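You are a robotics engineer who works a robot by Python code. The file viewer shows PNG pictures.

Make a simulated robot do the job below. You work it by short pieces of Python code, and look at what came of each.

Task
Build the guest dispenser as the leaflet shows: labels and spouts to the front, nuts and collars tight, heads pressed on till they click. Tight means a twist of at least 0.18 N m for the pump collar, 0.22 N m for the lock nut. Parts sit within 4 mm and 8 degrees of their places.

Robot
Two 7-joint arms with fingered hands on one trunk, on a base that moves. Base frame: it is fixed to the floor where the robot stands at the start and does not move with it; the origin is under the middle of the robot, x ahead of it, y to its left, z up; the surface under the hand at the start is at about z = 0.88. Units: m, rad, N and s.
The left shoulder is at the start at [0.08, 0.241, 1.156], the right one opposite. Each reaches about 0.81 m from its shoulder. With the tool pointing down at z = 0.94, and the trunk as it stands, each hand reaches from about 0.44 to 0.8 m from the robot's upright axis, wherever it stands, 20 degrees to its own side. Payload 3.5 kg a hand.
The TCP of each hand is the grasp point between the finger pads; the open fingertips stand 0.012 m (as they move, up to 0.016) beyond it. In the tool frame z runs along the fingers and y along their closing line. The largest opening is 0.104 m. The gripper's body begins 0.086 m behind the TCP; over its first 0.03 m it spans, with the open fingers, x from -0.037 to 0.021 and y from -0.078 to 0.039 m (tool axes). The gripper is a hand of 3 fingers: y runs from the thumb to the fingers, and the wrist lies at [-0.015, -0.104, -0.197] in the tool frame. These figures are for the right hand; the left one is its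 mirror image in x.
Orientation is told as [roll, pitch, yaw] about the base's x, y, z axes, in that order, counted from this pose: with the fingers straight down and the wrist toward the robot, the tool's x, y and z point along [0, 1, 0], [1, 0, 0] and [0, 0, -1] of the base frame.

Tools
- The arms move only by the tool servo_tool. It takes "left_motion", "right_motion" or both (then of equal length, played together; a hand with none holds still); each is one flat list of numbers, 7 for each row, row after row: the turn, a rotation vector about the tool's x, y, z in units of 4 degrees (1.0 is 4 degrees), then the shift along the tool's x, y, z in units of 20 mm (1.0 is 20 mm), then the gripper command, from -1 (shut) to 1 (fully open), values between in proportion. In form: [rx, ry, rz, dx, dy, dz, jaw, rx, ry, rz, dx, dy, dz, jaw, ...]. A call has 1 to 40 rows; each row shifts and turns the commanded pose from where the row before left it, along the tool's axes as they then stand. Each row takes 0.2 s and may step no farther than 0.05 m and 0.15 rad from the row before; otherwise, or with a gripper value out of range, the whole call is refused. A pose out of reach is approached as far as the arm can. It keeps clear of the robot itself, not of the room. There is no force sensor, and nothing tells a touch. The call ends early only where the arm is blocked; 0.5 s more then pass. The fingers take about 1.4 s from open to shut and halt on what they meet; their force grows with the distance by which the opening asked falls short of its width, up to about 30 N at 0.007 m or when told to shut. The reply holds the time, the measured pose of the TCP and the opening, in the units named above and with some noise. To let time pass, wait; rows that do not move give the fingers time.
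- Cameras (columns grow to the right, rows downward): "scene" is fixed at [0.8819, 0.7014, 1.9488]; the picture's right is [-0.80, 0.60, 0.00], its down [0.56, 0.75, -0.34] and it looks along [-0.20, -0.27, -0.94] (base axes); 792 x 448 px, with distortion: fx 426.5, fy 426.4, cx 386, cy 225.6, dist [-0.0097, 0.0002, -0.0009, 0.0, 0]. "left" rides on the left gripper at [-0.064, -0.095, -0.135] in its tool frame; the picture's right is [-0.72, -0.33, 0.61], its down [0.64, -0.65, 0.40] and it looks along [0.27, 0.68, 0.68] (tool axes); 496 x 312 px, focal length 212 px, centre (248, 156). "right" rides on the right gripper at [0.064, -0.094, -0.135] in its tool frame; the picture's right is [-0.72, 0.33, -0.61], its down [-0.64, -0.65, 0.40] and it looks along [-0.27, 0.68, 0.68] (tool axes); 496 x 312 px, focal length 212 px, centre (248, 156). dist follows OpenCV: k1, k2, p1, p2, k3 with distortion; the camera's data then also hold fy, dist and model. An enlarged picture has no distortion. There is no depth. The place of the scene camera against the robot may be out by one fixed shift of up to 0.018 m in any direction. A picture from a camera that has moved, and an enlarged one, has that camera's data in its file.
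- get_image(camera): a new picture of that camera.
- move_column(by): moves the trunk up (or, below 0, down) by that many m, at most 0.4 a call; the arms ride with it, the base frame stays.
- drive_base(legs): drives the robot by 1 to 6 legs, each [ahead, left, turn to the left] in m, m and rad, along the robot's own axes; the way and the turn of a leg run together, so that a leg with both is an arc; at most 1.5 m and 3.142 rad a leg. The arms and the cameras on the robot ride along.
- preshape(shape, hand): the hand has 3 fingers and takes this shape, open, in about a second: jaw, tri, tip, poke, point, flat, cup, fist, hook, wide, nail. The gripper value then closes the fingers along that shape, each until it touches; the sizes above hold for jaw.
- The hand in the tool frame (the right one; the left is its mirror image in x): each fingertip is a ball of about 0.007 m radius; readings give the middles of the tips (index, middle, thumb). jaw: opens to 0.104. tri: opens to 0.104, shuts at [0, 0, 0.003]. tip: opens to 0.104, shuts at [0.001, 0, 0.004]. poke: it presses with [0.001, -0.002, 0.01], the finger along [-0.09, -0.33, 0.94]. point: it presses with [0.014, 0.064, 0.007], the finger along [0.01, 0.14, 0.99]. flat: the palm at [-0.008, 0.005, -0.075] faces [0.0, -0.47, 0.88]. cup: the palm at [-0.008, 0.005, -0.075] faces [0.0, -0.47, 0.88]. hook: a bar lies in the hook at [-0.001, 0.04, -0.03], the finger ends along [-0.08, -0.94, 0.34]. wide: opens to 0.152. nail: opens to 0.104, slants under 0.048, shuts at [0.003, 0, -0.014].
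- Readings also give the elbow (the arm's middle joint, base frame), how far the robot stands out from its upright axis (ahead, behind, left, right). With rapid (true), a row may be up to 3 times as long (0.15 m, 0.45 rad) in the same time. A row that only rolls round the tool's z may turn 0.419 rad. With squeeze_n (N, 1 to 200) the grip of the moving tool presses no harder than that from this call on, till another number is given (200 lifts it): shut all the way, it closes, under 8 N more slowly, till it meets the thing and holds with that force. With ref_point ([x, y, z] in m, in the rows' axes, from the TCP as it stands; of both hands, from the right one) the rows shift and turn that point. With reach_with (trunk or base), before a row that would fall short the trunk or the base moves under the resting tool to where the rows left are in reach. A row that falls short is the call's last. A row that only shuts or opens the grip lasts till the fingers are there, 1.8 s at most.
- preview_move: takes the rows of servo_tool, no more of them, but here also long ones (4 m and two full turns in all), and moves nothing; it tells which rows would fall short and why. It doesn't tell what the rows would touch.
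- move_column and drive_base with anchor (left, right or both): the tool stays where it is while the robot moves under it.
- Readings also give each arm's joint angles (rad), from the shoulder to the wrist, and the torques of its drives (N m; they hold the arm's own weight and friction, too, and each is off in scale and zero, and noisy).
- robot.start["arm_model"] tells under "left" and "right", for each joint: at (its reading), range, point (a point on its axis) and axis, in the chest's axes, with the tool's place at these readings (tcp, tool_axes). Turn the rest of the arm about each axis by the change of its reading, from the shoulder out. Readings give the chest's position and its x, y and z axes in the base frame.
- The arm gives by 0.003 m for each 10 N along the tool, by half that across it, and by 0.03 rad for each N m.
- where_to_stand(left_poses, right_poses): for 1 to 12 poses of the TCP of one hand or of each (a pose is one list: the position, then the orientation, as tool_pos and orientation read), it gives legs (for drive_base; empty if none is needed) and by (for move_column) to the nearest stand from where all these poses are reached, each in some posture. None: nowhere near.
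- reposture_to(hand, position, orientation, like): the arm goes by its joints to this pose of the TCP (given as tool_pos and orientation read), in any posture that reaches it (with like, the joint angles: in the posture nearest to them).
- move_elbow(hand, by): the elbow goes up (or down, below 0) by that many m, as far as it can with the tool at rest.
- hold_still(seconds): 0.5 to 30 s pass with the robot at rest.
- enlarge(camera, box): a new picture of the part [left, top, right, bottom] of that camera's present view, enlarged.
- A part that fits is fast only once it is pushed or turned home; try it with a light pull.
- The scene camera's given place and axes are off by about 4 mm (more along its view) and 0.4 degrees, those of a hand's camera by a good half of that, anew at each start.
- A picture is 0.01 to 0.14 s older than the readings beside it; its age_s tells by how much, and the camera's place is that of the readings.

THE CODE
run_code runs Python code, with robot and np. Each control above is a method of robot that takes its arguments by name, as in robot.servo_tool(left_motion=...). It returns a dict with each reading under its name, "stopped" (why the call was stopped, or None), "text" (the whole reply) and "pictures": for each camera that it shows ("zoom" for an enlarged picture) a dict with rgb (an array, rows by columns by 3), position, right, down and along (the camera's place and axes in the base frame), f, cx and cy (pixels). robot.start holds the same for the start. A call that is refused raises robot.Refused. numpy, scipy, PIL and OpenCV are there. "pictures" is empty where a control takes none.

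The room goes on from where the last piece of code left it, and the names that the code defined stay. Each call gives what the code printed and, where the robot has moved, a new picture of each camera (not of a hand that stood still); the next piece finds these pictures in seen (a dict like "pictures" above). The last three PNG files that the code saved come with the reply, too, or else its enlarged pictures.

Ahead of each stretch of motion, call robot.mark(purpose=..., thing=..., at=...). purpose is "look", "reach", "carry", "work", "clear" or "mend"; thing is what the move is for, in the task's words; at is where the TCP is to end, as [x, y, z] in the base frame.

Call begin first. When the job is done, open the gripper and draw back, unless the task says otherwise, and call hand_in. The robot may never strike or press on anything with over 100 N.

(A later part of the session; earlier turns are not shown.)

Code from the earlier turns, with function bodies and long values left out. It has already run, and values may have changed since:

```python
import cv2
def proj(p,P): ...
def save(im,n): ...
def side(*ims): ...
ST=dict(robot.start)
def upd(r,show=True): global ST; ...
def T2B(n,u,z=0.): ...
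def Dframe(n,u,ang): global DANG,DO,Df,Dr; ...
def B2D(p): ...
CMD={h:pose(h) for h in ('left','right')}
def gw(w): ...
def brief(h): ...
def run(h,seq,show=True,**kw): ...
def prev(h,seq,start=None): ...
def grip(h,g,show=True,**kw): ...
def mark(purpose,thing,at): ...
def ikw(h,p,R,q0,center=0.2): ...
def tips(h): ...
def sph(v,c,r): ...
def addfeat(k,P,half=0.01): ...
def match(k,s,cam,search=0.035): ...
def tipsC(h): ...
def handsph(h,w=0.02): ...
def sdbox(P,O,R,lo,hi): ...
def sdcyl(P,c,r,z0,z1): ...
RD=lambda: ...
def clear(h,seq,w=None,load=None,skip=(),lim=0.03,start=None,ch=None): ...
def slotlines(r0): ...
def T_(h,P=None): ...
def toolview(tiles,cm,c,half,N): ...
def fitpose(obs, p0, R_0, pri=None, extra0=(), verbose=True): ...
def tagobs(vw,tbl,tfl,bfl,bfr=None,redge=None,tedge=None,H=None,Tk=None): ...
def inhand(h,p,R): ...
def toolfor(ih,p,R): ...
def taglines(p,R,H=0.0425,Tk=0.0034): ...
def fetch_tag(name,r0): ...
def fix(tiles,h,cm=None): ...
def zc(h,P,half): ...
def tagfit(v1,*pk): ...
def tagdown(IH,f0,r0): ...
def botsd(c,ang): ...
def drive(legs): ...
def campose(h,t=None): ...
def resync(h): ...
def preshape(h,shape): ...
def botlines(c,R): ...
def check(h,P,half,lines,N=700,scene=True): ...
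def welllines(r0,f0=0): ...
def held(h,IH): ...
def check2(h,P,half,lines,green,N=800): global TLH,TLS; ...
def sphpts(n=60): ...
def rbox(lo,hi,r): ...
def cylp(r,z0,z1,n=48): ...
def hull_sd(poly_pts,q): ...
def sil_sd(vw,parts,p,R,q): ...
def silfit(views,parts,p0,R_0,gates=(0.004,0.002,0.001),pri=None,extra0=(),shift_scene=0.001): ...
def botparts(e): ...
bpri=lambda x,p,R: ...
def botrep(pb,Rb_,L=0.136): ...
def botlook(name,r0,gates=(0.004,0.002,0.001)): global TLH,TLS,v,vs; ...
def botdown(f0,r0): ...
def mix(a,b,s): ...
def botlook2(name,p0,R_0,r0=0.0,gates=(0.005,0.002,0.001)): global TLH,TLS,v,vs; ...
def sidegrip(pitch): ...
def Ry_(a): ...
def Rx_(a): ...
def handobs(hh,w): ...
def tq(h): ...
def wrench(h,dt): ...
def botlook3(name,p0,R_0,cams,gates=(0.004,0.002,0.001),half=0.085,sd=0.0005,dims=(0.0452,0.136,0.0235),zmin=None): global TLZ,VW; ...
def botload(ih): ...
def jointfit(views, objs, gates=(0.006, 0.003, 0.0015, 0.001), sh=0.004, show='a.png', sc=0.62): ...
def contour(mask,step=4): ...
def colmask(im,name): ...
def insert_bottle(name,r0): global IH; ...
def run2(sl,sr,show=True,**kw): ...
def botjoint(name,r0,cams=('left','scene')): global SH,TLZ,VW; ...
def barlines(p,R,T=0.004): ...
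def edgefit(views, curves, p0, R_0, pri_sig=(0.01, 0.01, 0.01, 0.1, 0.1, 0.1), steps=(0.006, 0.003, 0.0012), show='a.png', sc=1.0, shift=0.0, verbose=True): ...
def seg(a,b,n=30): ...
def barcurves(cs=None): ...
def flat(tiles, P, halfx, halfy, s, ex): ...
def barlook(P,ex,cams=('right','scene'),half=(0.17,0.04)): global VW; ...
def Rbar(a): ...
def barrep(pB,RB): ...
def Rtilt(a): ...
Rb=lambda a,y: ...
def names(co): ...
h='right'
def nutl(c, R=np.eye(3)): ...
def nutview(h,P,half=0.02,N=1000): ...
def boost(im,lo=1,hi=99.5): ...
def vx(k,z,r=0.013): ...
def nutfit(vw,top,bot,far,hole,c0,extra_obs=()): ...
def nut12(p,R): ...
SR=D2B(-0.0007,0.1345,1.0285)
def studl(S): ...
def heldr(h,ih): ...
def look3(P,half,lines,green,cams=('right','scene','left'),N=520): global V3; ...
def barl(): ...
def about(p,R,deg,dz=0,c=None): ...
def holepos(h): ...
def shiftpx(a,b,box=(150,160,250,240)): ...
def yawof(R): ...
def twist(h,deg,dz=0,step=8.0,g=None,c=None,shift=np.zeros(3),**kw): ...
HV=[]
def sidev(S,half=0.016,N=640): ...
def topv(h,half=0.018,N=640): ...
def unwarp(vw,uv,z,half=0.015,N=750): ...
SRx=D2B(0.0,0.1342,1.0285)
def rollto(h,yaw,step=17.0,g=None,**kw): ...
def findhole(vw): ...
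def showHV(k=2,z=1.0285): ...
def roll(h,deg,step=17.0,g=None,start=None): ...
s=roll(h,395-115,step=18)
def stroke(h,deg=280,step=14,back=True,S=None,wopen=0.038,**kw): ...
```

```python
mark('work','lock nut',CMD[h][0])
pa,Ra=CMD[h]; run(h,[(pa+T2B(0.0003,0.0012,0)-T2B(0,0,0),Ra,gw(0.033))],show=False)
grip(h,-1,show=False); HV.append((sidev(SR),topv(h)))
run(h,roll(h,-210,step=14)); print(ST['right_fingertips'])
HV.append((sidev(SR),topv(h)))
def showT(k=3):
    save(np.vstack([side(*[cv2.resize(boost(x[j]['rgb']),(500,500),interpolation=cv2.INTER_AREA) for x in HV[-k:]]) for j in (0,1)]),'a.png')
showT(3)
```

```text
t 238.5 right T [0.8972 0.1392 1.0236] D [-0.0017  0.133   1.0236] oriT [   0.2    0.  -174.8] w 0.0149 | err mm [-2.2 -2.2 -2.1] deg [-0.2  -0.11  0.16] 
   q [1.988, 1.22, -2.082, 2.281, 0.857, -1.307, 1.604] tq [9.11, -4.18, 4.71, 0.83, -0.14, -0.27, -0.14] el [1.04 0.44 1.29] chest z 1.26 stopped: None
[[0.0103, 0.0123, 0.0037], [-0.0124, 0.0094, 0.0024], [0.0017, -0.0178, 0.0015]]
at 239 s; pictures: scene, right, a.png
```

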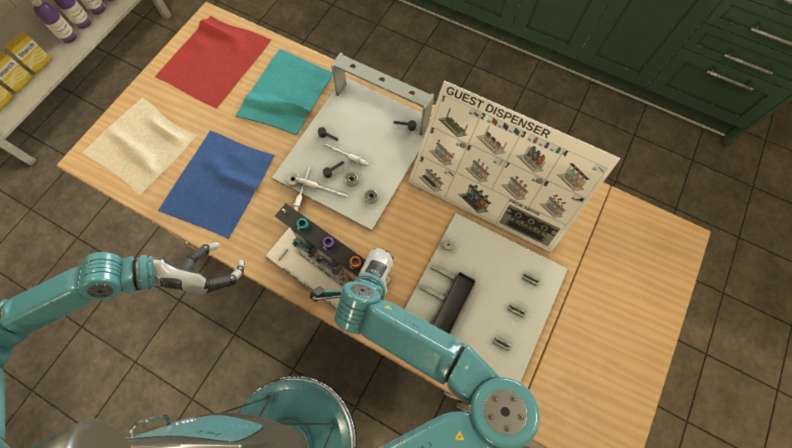

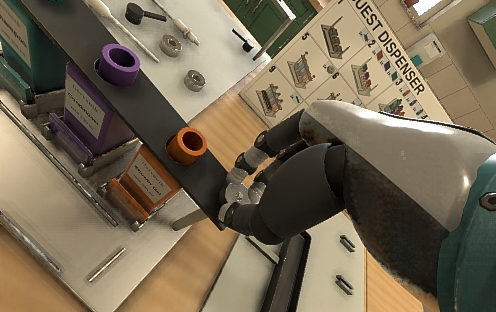

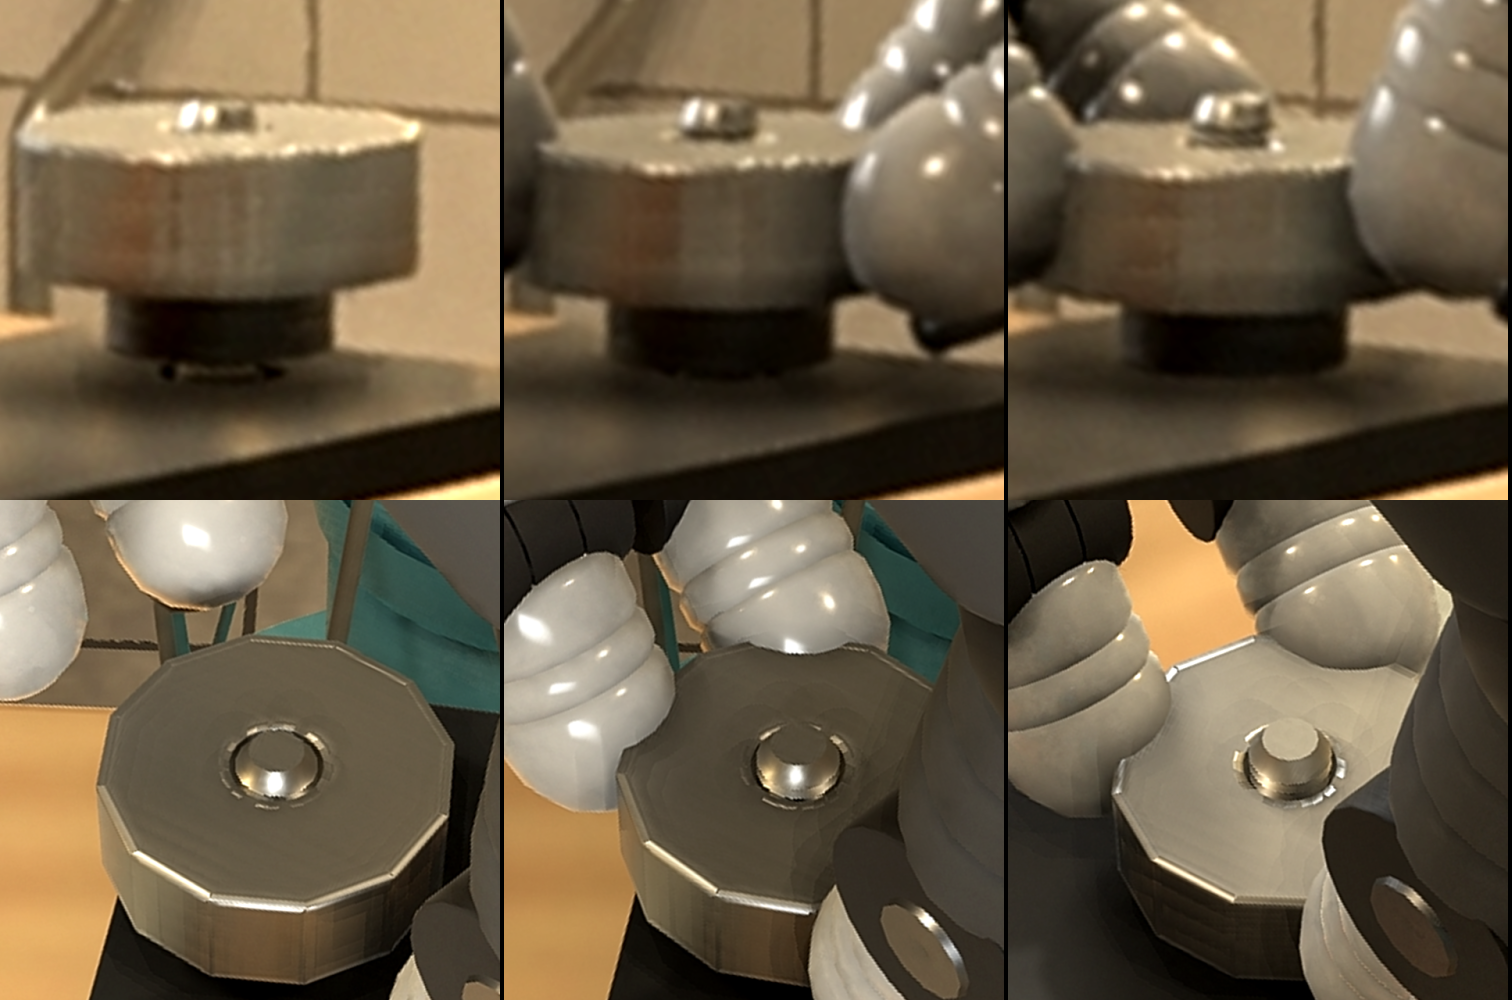

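```python
def tqavg(h,n=4):
    T_=[tq(h)]
    for i in range(n-1):
        upd(robot.hold_still(seconds=0.5),False); T_.append(tq(h))
    return np.array(T_)
mark('work','lock nut',CMD[h][0])
t0=tq(h)
run(h,roll(h,-20,step=7)); print(ST['right_fingertips'],wrench(h,tq(h)-t0))
HV.append((sidev(SR),topv(h))); showT(3)
```

```text
t 239.6 right T [0.8969 0.1388 1.0232] D [-0.0019  0.1326  1.0232] oriT [ 4.000e-01 -1.000e-01  1.655e+02] w 0.0158 | err mm [-2.4 -2.5 -2.5] deg [-0.4  -0.01  0.5 ] 
   q [1.953, 1.077, -2.059, 2.239, 0.922, -1.534, 1.97] tq [8.48, -3.19, 4.43, 0.03, 0.11, -0.74, -0.12] el [1.02 0.4  1.29] chest z 1.2609 stopped: None
[[0.0095, 0.0125, 0.0029], [-0.0124, 0.0094, 0.0024], [-0.0004, -0.0178, 0.002]] (array([ 1.2, -1.6,  0.2]), array([-0.08,  0.17,  0.14]))
at 240 s; pictures: scene, right, a.png
```

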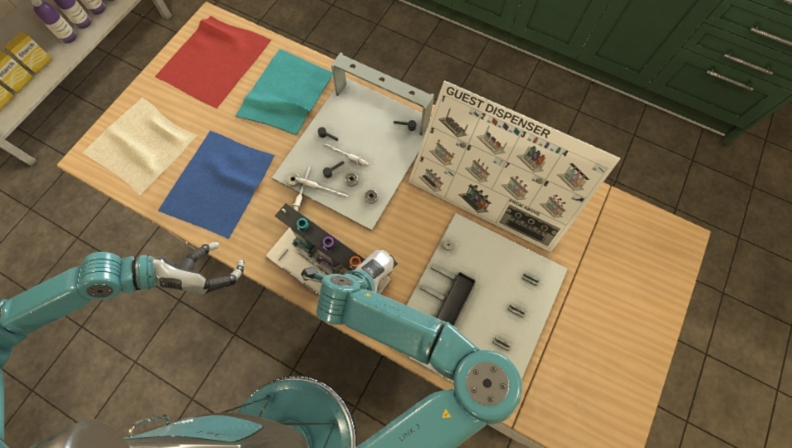

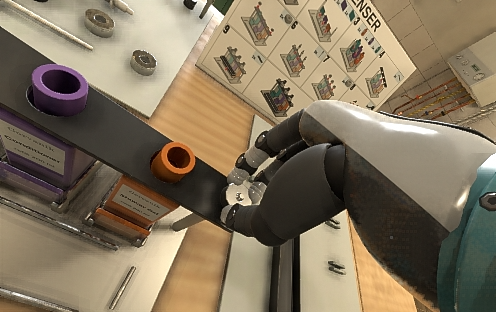

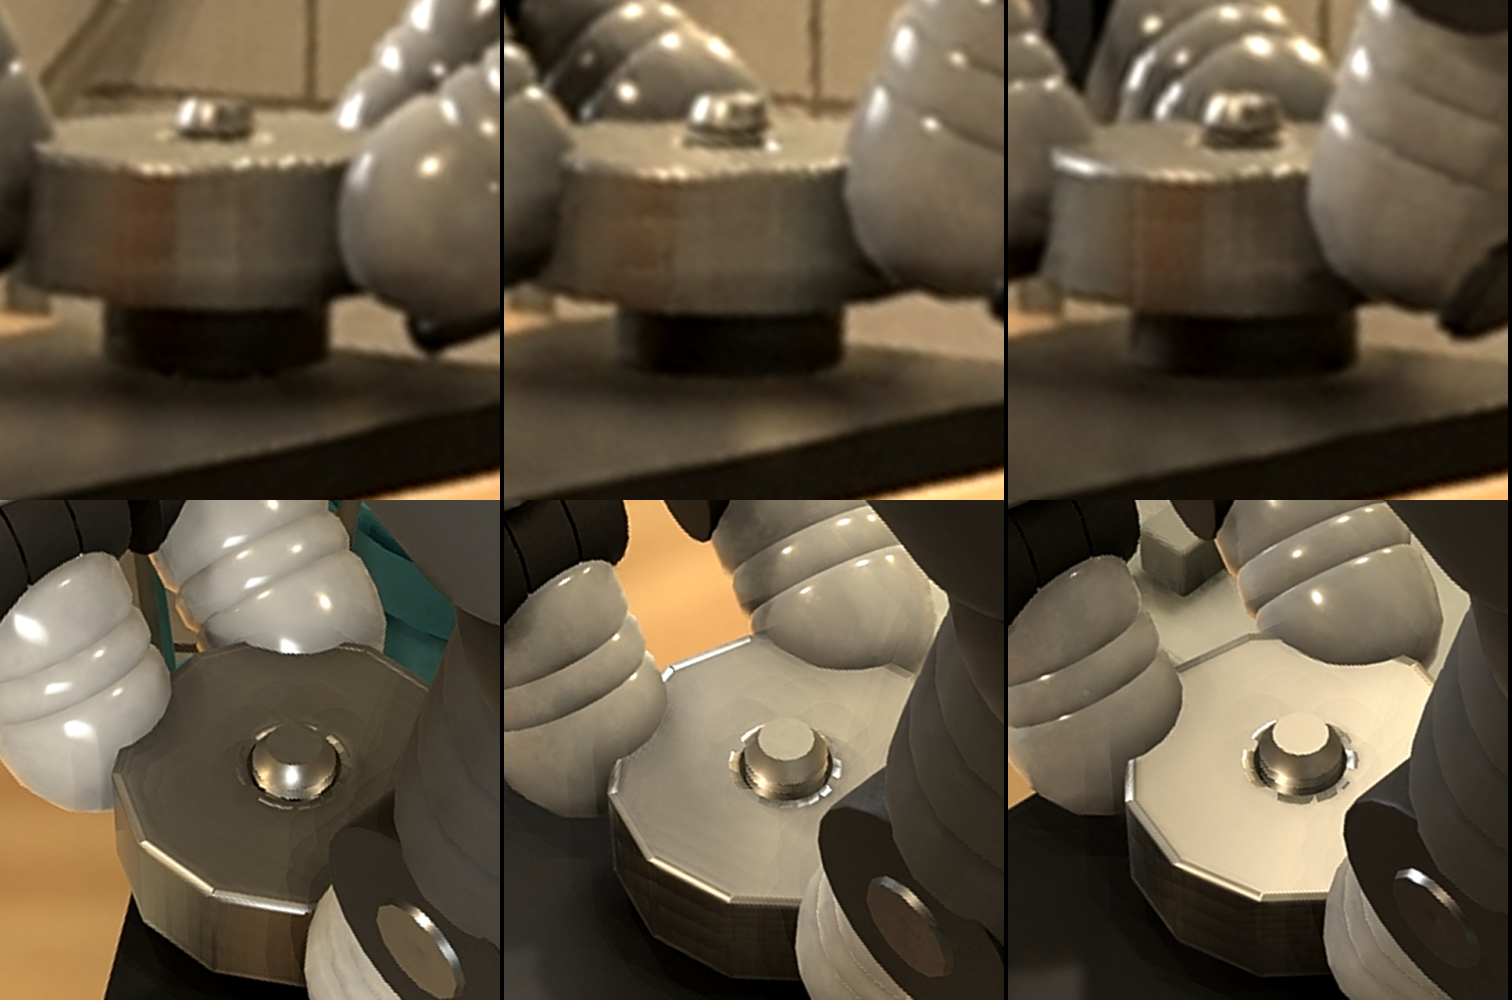

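```python
mark('work','lock nut',CMD[h][0])
for i in range(2):
    run(h,roll(h,-20,step=7)); print(ST['right_fingertips'],wrench(h,tq(h)-t0))
    HV.append((sidev(SR),topv(h)))
showT(3)
```

```text
t 240.7 right T [0.8969 0.1393 1.0233] D [-0.002   0.133   1.0233] oriT [5.000e-01 1.000e-01 1.454e+02] w 0.0158 | err mm [-2.4 -2.1 -2.4] deg [-0.52  0.04  0.38] 
   q [1.899, 0.956, -1.995, 2.142, 1.065, -1.721, 2.279] tq [9.88, -2.7, 4.61, -0.07, 0.11, -0.88, -0.09] el [1.   0.36 1.29] chest z 1.2608 stopped: None
[[0.0095, 0.0125, 0.0029], [-0.0124, 0.0094, 0.0024], [-0.0004, -0.0178, 0.002]] (array([ 1.2, -2.4, -2.4]), array([-0.04,  0.33,  0.18]))
t 241.9 right T [0.8969 0.1398 1.0232] D [-0.002   0.1336  1.0232] oriT [  0.3   0.2 125.2] w 0.0158 | err mm [-2.4 -1.6 -2.5] deg [-0.41 -0.02  0.16] 
   q [1.892, 0.855, -1.97, 2.004, 1.258, -1.843, 2.559] tq [10.68, -2.03, 4.64, -0.32, 0.32, -1.17, -0.12] el [0.99 0.34 1.29] chest z 1.256 stopped: None
[[0.0095, 0.0125, 0.0029], [-0.0124, 0.0094, 0.0024], [-0.0004, -0.0178, 0.002]] (array([ 1.1, -3.5, -4.6]), array([-0.01,  0.55,  0.26]))
at 242 s; pictures: scene, right, a.png
```

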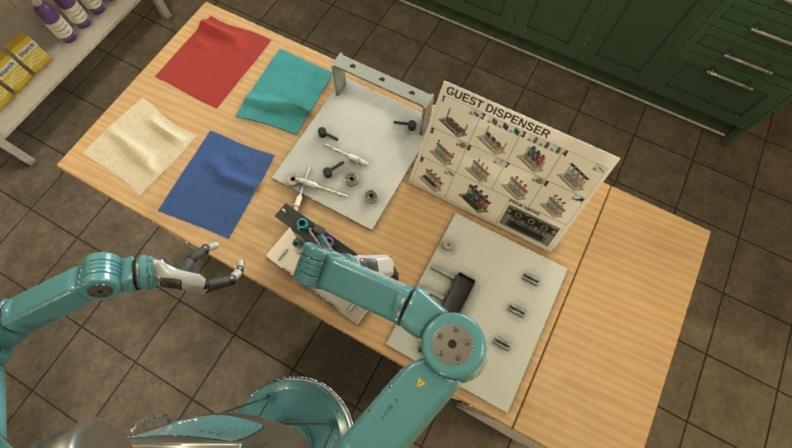

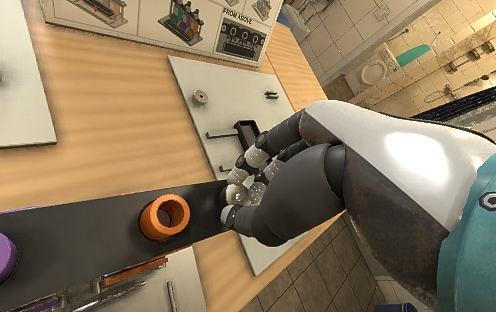

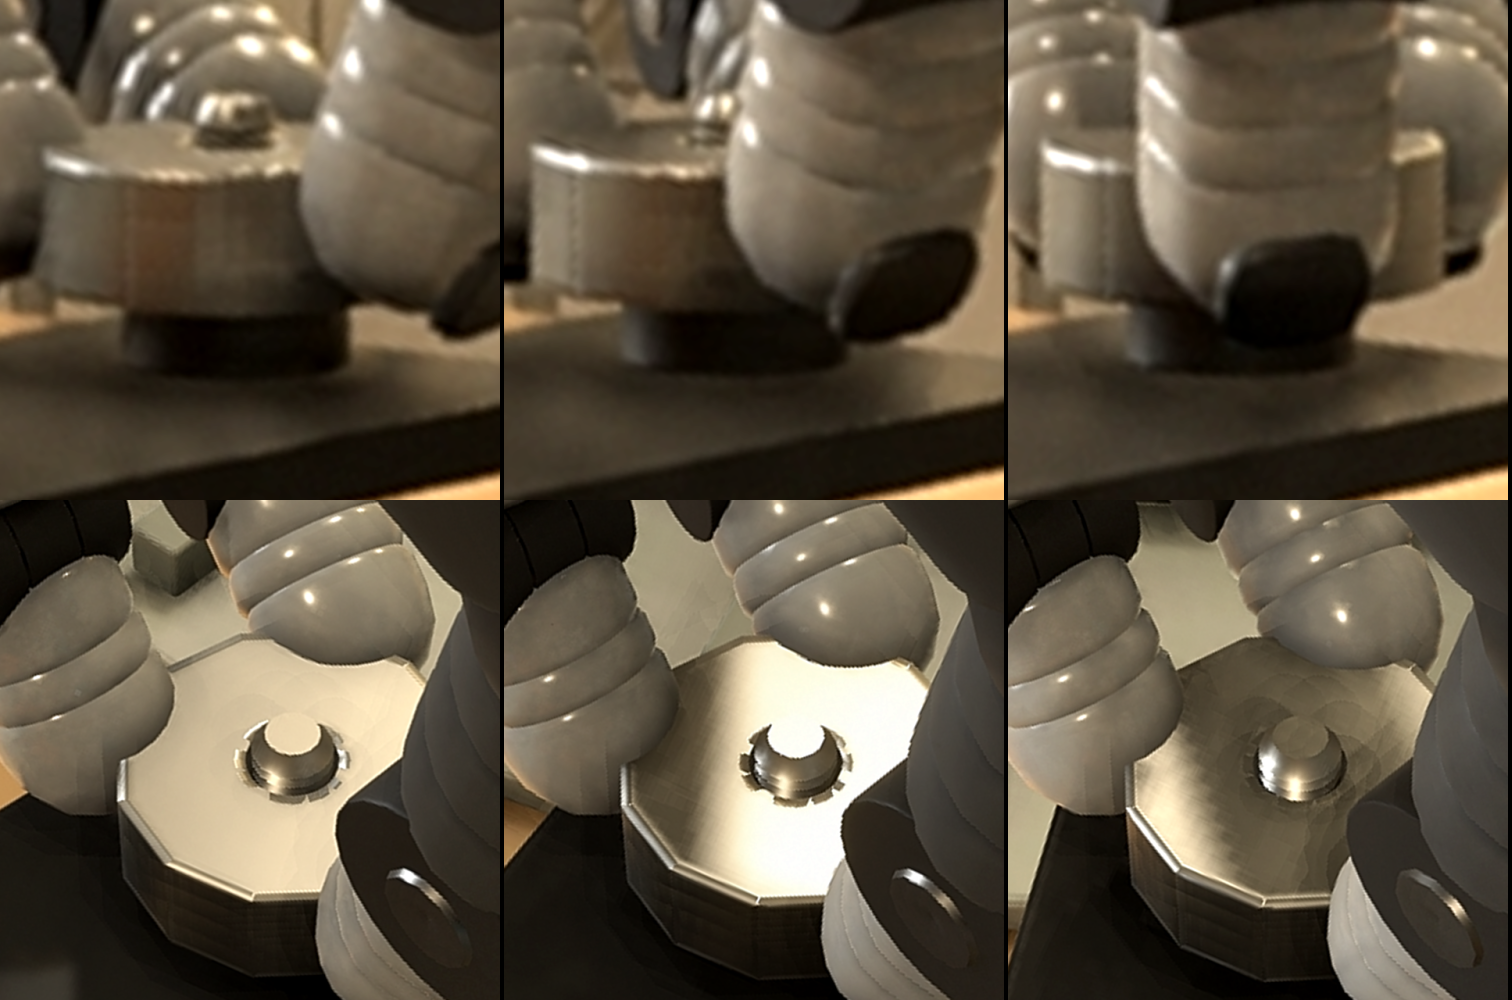

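```python
mark('work','lock nut',CMD[h][0])
t1=tq(h)
run(h,[(*CMD[h],gw(0.036))]); print('load that was on it',wrench(h,t1-tq(h)))
pa,Ra=CMD[h]; pn=pa+T2B(0.0008,0.001,0.0008)-T2B(0,0,0)
run(h,[(pn,Ra,gw(0.036))]+roll(h,185,step=20,g=gw(0.036),start=(pn,Ra)))
HV.append((sidev(SR),topv(h)))
grip(h,-1,squeeze_n=22); HV.append((sidev(SR),topv(h))); t0=tq(h)
run(h,roll(h,-45,step=10)); print(ST['right_fingertips'],wrench(h,tq(h)-t0))
HV.append((sidev(SR),topv(h))); showT(3)
```

```text
t 243.2 right T [0.8991 0.1418 1.0243] D [-2.0000e-04  1.3580e-01  1.0243e+00] oriT [-1.000e-01  2.000e-01  1.252e+02] w 0.0369 | err mm [-0.3  0.4 -1.4] deg [-0.04 -0.18  0.16] 
   q [1.892, 0.855, -1.969, 2.005, 1.264, -1.848, 2.557] tq [11.23, -2.23, 4.41, -0.6, -0.31, -0.46, -0.05] el [0.99 0.34 1.29] chest z 1.256 stopped: None
load that was on it (array([-2.2, -2.8, -2.5]), array([-0.12,  0.01,  0.13]))
t 246.2 right T [0.8993 0.1422 1.0245] D [0.     0.1362 1.0245] oriT [  0.    0.1 -49.5] w 0.0367 | err mm [-0.8 -0.2 -2. ] deg [0.05 0.1  0.46] 
   q [1.81, 1.098, -1.911, 1.497, 2.318, -1.314, -1.564] tq [11.18, -2.96, 5.12, -1.04, 0.29, -0.13, 0.03] el [1.02 0.4  1.27] chest z 1.2618 stopped: None
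t 247.5 right T [0.8992 0.142  1.0246] D [-0.      0.136   1.0246] oriT [  0.    0.2 -49.8] w 0.0198 | err mm [-0.9 -0.4 -1.9] deg [0.07 0.16 0.18] 
   q [1.81, 1.098, -1.911, 1.499, 2.314, -1.312, -1.56] tq [10.34, -1.91, 5.15, -1.09, 0.42, 0.11, -0.09] el [1.02 0.4  1.27] chest z 1.2618 stopped: None
t 249.2 right T [0.9011 0.1424 1.0246] D [0.0017 0.1367 1.0246] oriT [  0.    0.1 -94.9] w 0.0176 | err mm [ 1.   0.1 -1.9] deg [0.05 0.02 0.14] 
   q [1.874, 1.354, -1.944, 1.883, 1.943, -0.85, -0.648] tq [9.16, -1.3, 5.81, -1.31, -0.05, 0.72, 0.0] el [1.06 0.46 1.27] chest z 1.2618 stopped: None
[[0.0076, 0.0139, 0.0028], [-0.0088, 0.0171, 0.0044], [-0.0001, -0.0157, 0.002]] (array([1. , 2.4, 2.5]), array([ 0.05, -0.26,  0.39]))
at 249 s; pictures: scene, right, a.png
```

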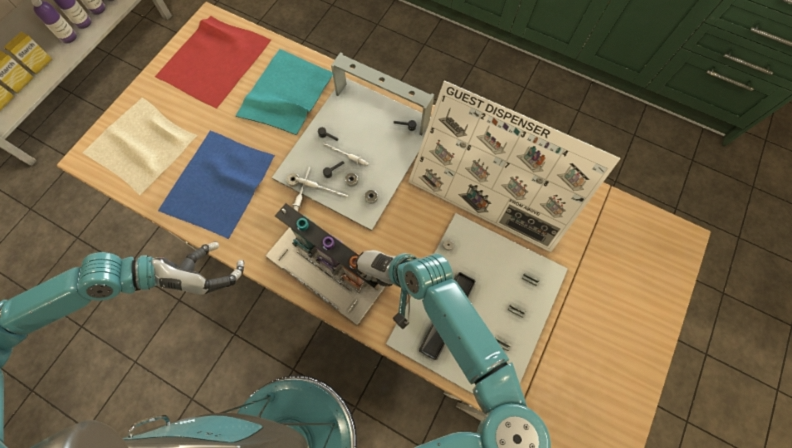

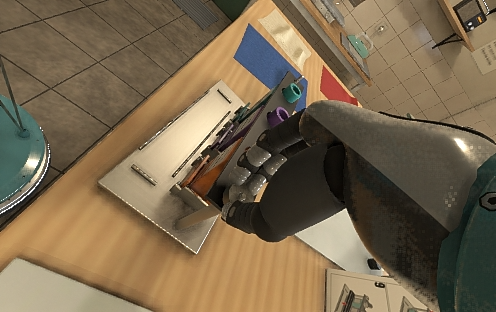

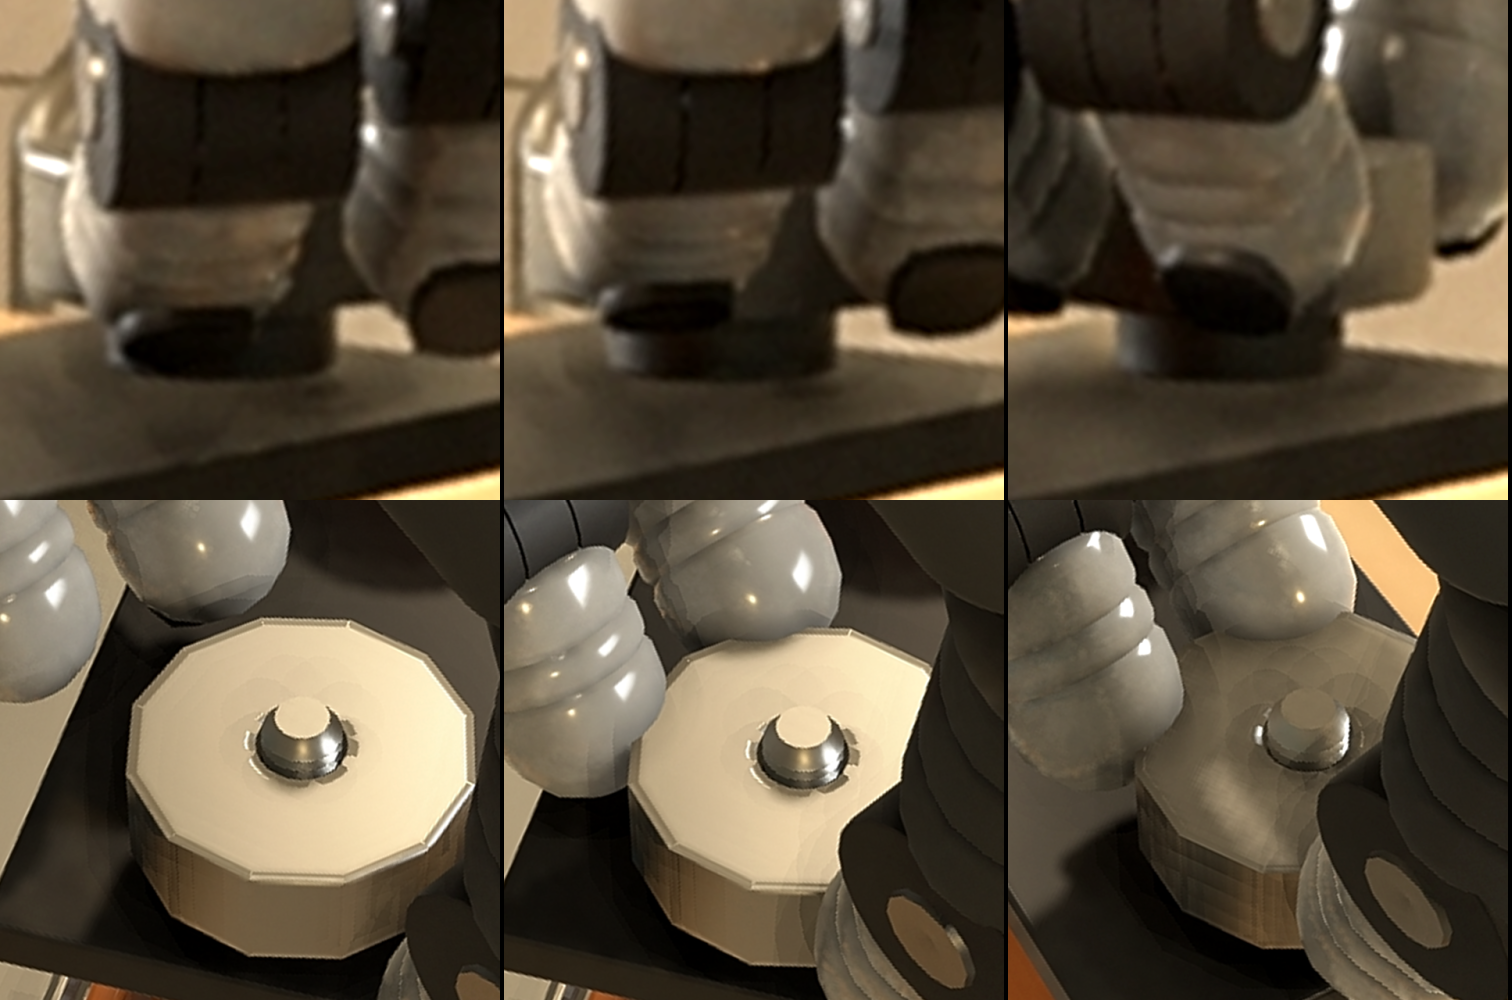

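```python
def phase12(vw,z,c0,r=0.0127,n=12,rng=0.003):
    # absolute angle (mod 360/n) of the polygon's corners, by edge strength in the unwarped top face
    N=400; half=r*1.45; g=np.linspace(-half,half,N); X,Y=np.meshgrid(g,g); c=np.array([c0[0],c0[1],z]); P=c+X[...,None]*np.array([1,0,0])+Y[...,None]*np.array([0,1,0])
    q=proj(vw,P.reshape(-1,3)).reshape(N,N,2).astype(np.float32); im=cv2.remap(vw['rgb'],q[...,0].copy(),q[...,1].copy(),cv2.INTER_CUBIC)
    G=cv2.GaussianBlur(np.log(cv2.cvtColor(im,cv2.COLOR_RGB2GRAY).astype(np.float32)+10),(0,0),1.3); gx=cv2.Sobel(G,cv2.CV_32F,1,0); gy=cv2.Sobel(G,cv2.CV_32F,0,1)
    s=(N-1)/(2*half); best=(-1,); t=np.linspace(0.05,0.95,12); k=int(rng*s)
    dx,dy=np.meshgrid(np.arange(-k,k+1),np.arange(-k,k+1))
    for ph in np.arange(0,360/n,1.0):
        a=np.radians(ph+360/n*np.arange(n+1)); Vx=np.stack([np.cos(a),np.sin(a)],1)*r*s; sc=np.zeros(dx.shape)
        for i in range(n):
            m=(a[i]+a[i+1])/2; gn=np.abs(gx*np.cos(m)+gy*np.sin(m))-1.0*np.abs(-gx*np.sin(m)+gy*np.cos(m)); gn=np.clip(gn,0,0.25)
            for pt in Vx[i]+(Vx[i+1]-Vx[i])*t[:,None]:
                x0=int(round(pt[0]+(N-1)/2)); y0=int(round(pt[1]+(N-1)/2)); sc+=gn[y0-k:y0+k+1,x0-k:x0+k+1]
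        j=np.unravel_index(sc.argmax(),sc.shape)
        if sc[j]>best[0]: best=(sc[j],ph,c+np.array([dx[j],dy[j],0])/s)
    return best
ZT=1.0255
for x in HV[-3:]: b=phase12(x[1],ZT,SRx); print(round(b[0],1),b[1],B2D(b[2]).round(4))
last=b[1]
mark('work','lock nut',CMD[h][0])
for i in range(5):
    run(h,roll(h,-20,step=10),show=False); HV.append((sidev(SR),topv(h))); b=phase12(HV[-1][1],ZT,SRx)
    d=(last-b[1]+5)%30-5; last=b[1]
    print(round(yawof(CMD[h][1])),'nut turned',d,'score',round(b[0],1),B2D(b[2]).round(4),tq(h),ST['right_grip_width'],ST['right_fingertips'])
    if d<14: break
showT(3)
```

```text
34.0 14.0 [-9.0000e-04  1.3220e-01  1.0255e+00]
20.4 14.0 [-1.0000e-03  1.3380e-01  1.0255e+00]
12.4 3.0 [-0.0028  0.1339  1.0255]
245 nut turned 17.0 score 12.6 [-0.0029  0.1349  1.0255] [ 9.25 -0.92  6.48 -2.59 -0.57  0.77 -0.1 ] 0.017 [[0.0096, 0.0147, 0.0022], [-0.0088, 0.0171, 0.0044], [-0.0001, -0.0157, 0.002]]
225 nut turned 2.0 score 11.8 [-0.0026  0.1359  1.0255] [ 7.98  0.52  6.21 -3.36 -1.05 -0.2  -0.14] 0.017 [[0.0096, 0.0147, 0.0022], [-0.0093, 0.0168, 0.004], [-0.0014, -0.0147, 0.0017]]
at 251 s; pictures: scene, right, a.png
```

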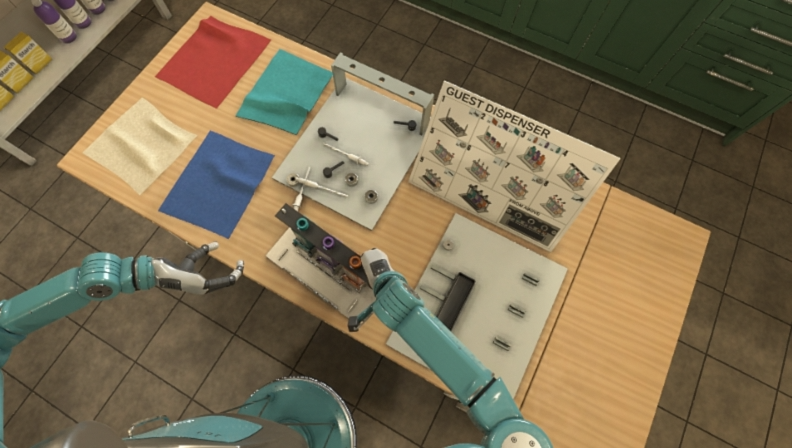

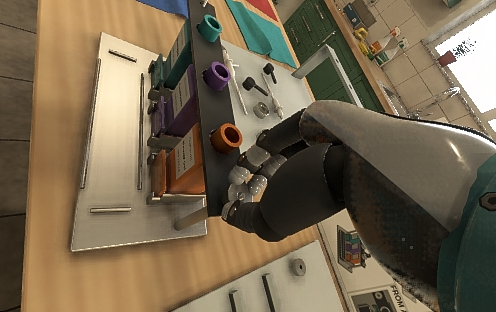

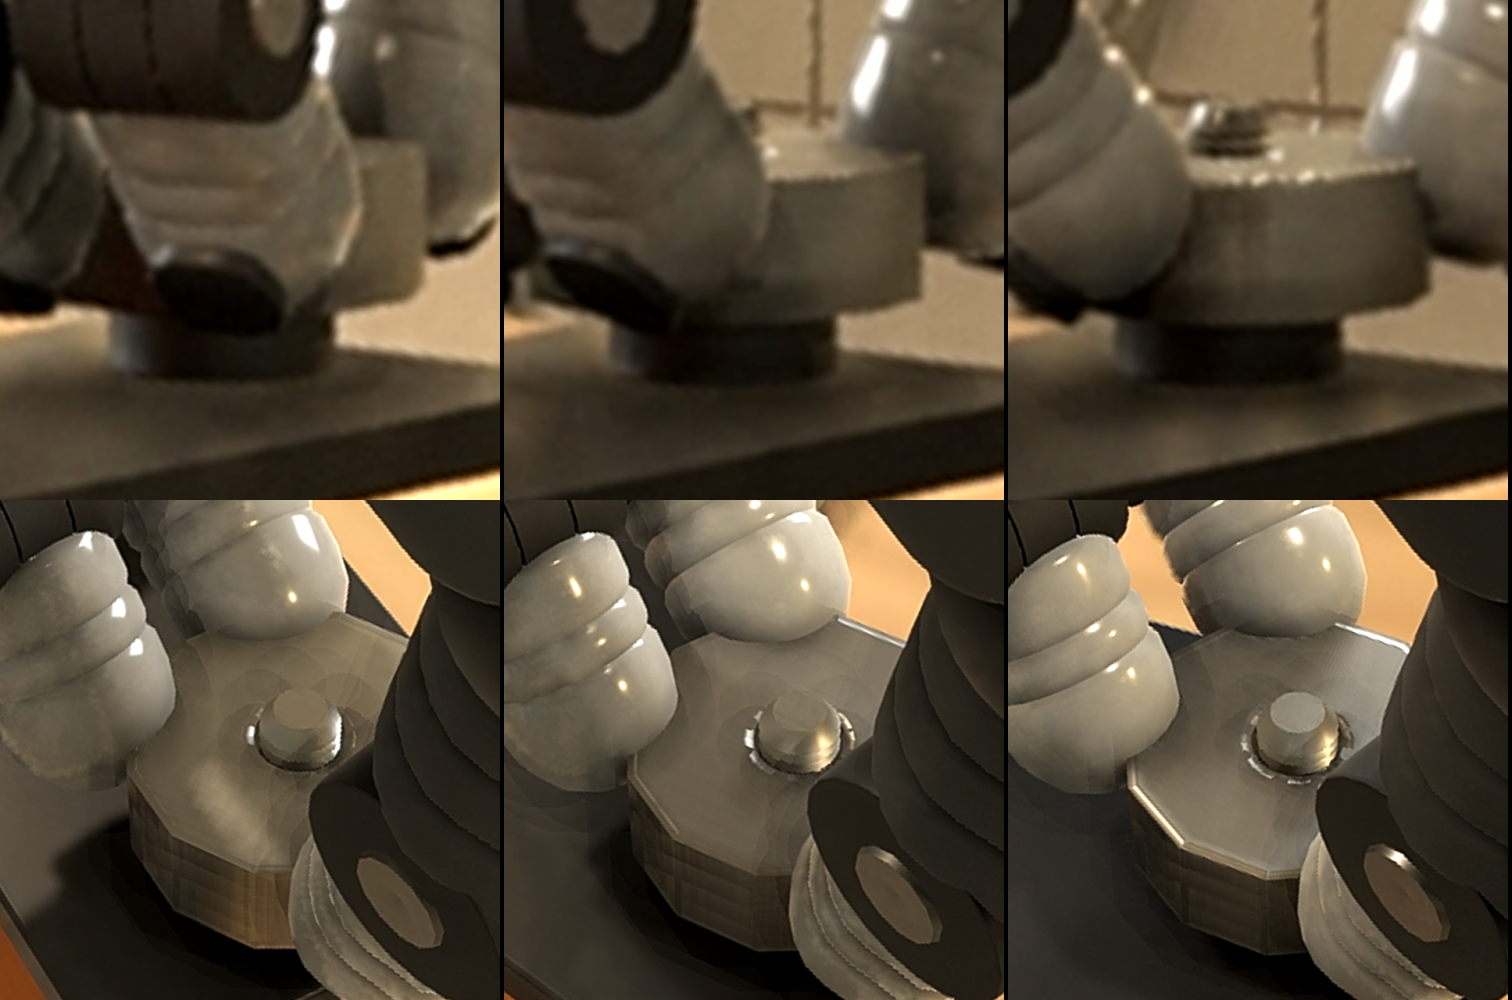

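```python
mark('work','lock nut',CMD[h][0])
run(h,roll(h,-45,step=10)); HV.append((sidev(SR),topv(h))); print(ST['right_fingertips'])
showT(3)
```

```text
t 252.8 right T [0.897  0.1397 1.0302] D [-0.002   0.1335  1.0302] oriT [   0.6   -0.7 -179.5] w 0.0125 | err mm [-3.1 -2.7  3.7] deg [-0.81  0.38  0.52] 
   q [1.866, 1.215, -1.932, 2.285, 0.848, -1.407, 1.66] tq [4.61, -1.72, 1.59, -0.32, 0.48, -0.83, -0.12] el [1.04 0.43 1.27] chest z 1.26 stopped: None
[[0.0098, 0.0095, 0.0031], [-0.0092, 0.0142, 0.0033], [-0.0051, -0.0087, 0.0012]]
at 253 s; pictures: scene, right, a.png
```

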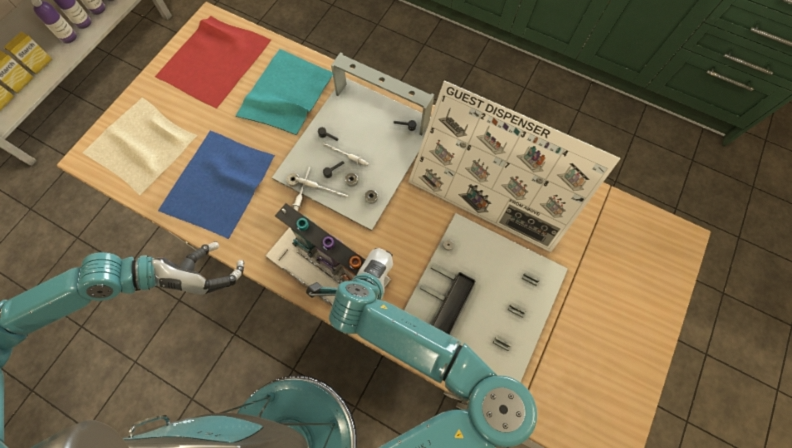

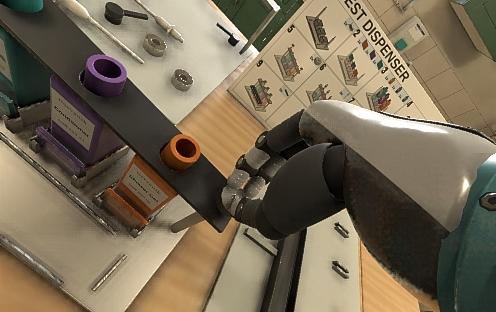

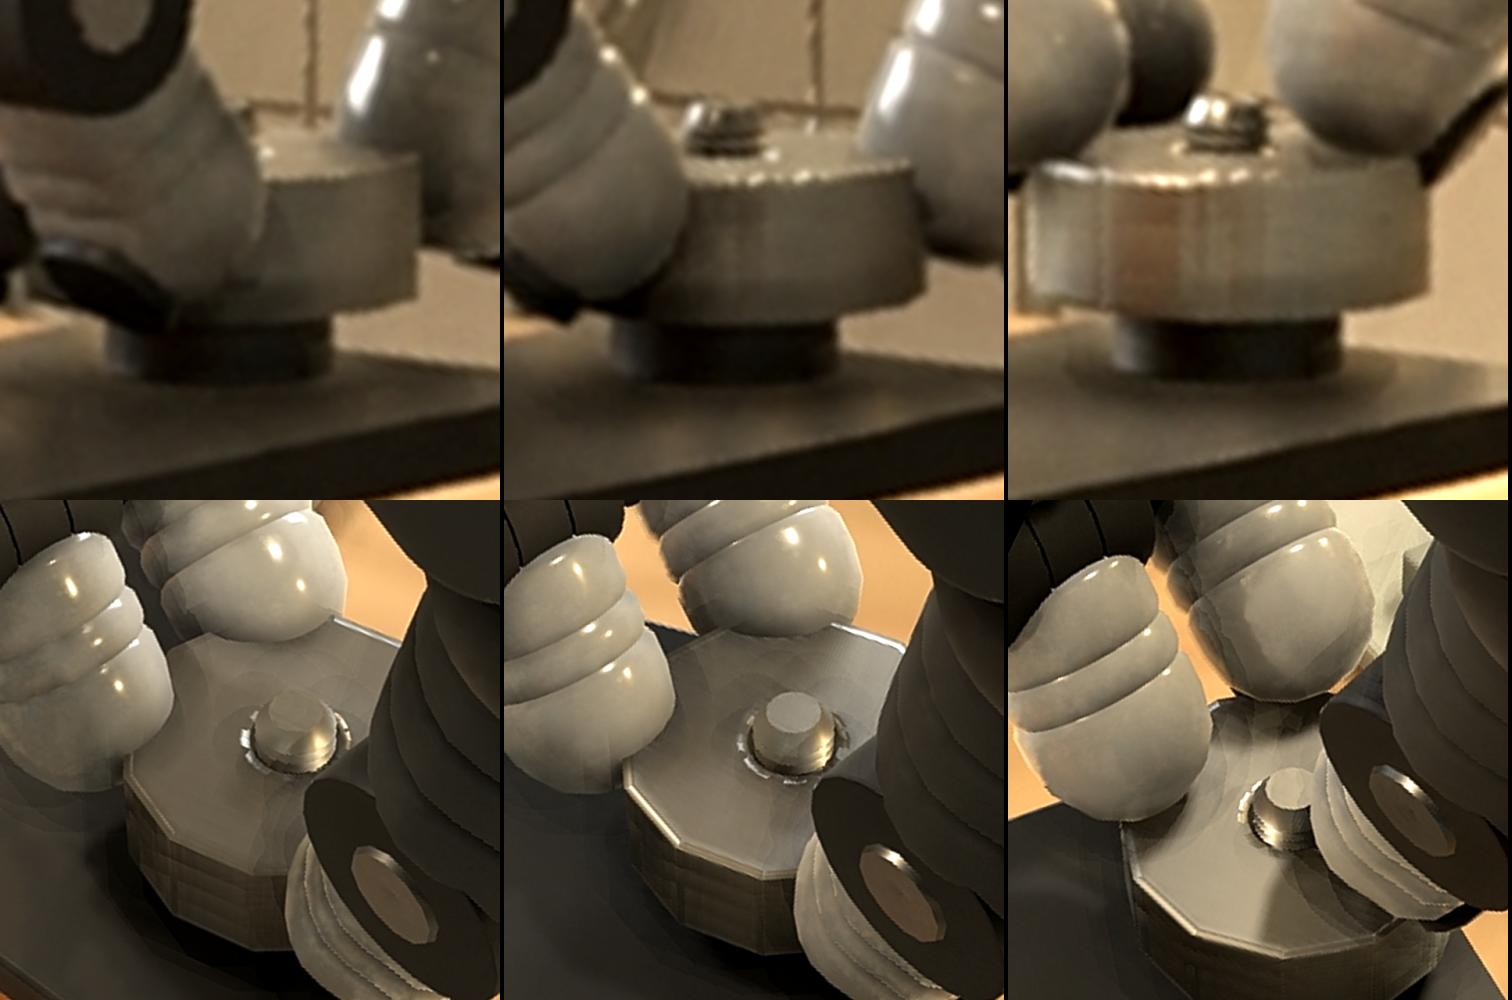

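```python
mark('work','lock nut',CMD[h][0])
pa,Ra=CMD[h]
run(h,[(pa+[0,0,0.004],Ra,gw(0.02)),(pa+[0,0,0.004],Ra,gw(0.033)),(pa+[0,0,0.004],Ra,gw(0.033))],show=False)
run(h,[(pa+[0,0,0.0005],Ra,gw(0.033)),(pa+[0,0,-0.0025],Ra,gw(0.033))])
HV.append((sidev(SR),topv(h))); T0=tqavg(h,2); print(T0); print(ST['right_fingertips'])
b=phase12(HV[-1][1],ZT,SRx); print(b[0],b[1],B2D(b[2]).round(4),B2D(CMD[h][0]).round(4))
showT(3)
```

```text
t 254.8 right T [0.8998 0.1416 1.0241] D [6.0000e-04 1.3570e-01 1.0241e+00] oriT [-1.000e-01  0.000e+00 -1.798e+02] w 0.0332 | err mm [-0.3 -0.8  0.1] deg [0.05 0.02 0.23] 
   q [1.85, 1.204, -1.936, 2.281, 0.848, -1.414, 1.67] tq [8.19, -3.06, 4.55, -0.15, -0.45, 0.0, 0.01] el [1.04 0.43 1.27] chest z 1.26 stopped: None
[[ 8.19 -3.06  4.55 -0.15 -0.45  0.    0.01]
 [ 8.86 -2.23  4.67 -0.15 -0.44  0.04 -0.03]]
[[0.0083, 0.024, 0.004], [-0.0091, 0.0235, 0.0035], [-0.0002, -0.0255, 0.0033]]
32.230095634438804 20.0 [-4.0000e-04  1.3610e-01  1.0255e+00] [8.000e-04 1.365e-01 1.024e+00]
at 255 s; pictures: scene, right, a.png
```

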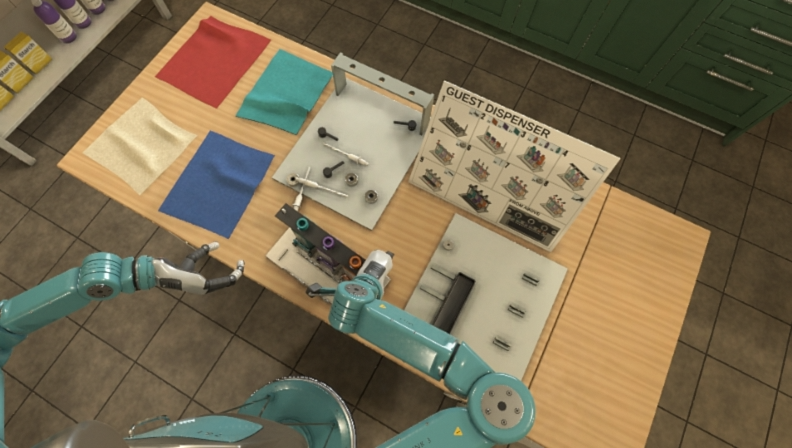

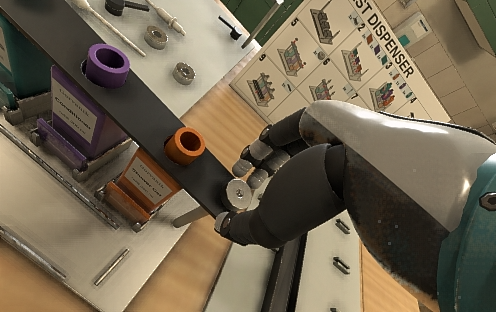

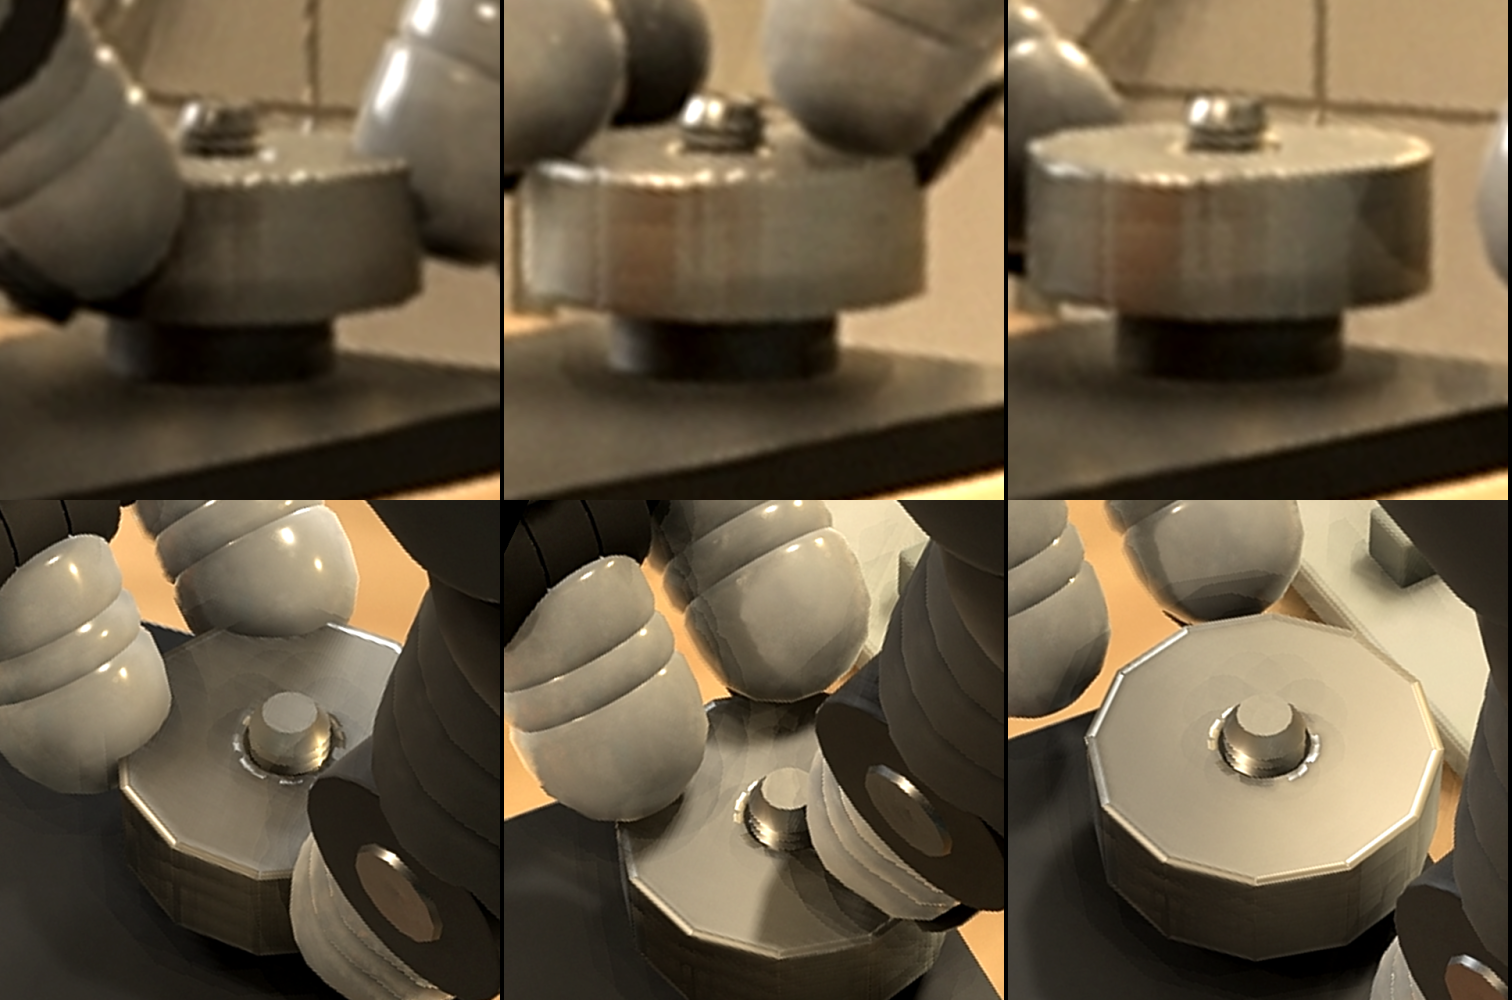

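```python
mark('work','lock nut',CMD[h][0])
pa,Ra=CMD[h]
run(h,[(pa-Df*0.001-Dr*0.0003+[0,0,-0.002],Ra,gw(0.029))],show=False)
grip(h,-1,squeeze_n=28); HV.append((sidev(SR),topv(h))); t0=tq(h); print(wrench(h,t0-T0.mean(0)))
for i in range(2):
    run(h,roll(h,-11,step=6)); HV.append((sidev(SR),topv(h))); print(ST['right_fingertips'],wrench(h,tq(h)-t0))
showT(3)
```

```text
t 257.3 right T [0.8991 0.1416 1.0195] D [-2.0000e-04  1.3560e-01  1.0195e+00] oriT [-1.000e-01  0.000e+00 -1.799e+02] w 0.0201 | err mm [-0.  -0.6 -2.5] deg [0.05 0.02 0.11] 
   q [1.843, 1.206, -1.937, 2.276, 0.84, -1.408, 1.67] tq [9.32, -2.69, 4.94, 0.14, -0.52, 0.38, 0.04] el [1.04 0.43 1.27] chest z 1.26 stopped: None
(array([-0.5,  0.8, -0.9]), array([ 0.09,  0.06, -0.07]))
t 258.3 right T [0.8992 0.141  1.0199] D [1.0000e-04 1.3500e-01 1.0199e+00] oriT [1.000e-01 0.000e+00 1.692e+02] w 0.0188 | err mm [ 0.1 -1.2 -2.1] deg [-0.11 -0.03  0.23] 
   q [1.819, 1.129, -1.911, 2.253, 0.873, -1.546, 1.866] tq [9.16, -1.75, 4.69, -0.65, -0.71, -0.41, 0.09] el [1.02 0.41 1.27] chest z 1.26 stopped: None
[[0.0093, 0.0155, 0.0027], [-0.0103, 0.014, 0.0026], [-0.0015, -0.0147, 0.0022]] (array([ 1.9, -2. , -0.3]), array([-0.04, -0.1 ,  0.19]))
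t 259.4 right T [0.8988 0.1407 1.0198] D [-3.0000e-04  1.3470e-01  1.0198e+00] oriT [ 1.000e-01 -2.000e-01  1.584e+02] w 0.0182 | err mm [-0.3 -1.5 -2.2] deg [-0.07  0.23  0.4 ] 
   q [1.792, 1.054, -1.883, 2.211, 0.925, -1.672, 2.046] tq [9.41, -0.02, 4.29, -1.52, -0.63, -0.92, 0.14] el [1.01 0.39 1.27] chest z 1.26 stopped: None
[[0.0093, 0.0155, 0.0027], [-0.0111, 0.013, 0.0026], [-0.0038, -0.0156, 0.0031]] (array([ 4.1, -4.1, -0.9]), array([-0.  ,  0.14,  0.25]))
at 259 s; pictures: scene, right, a.png
```

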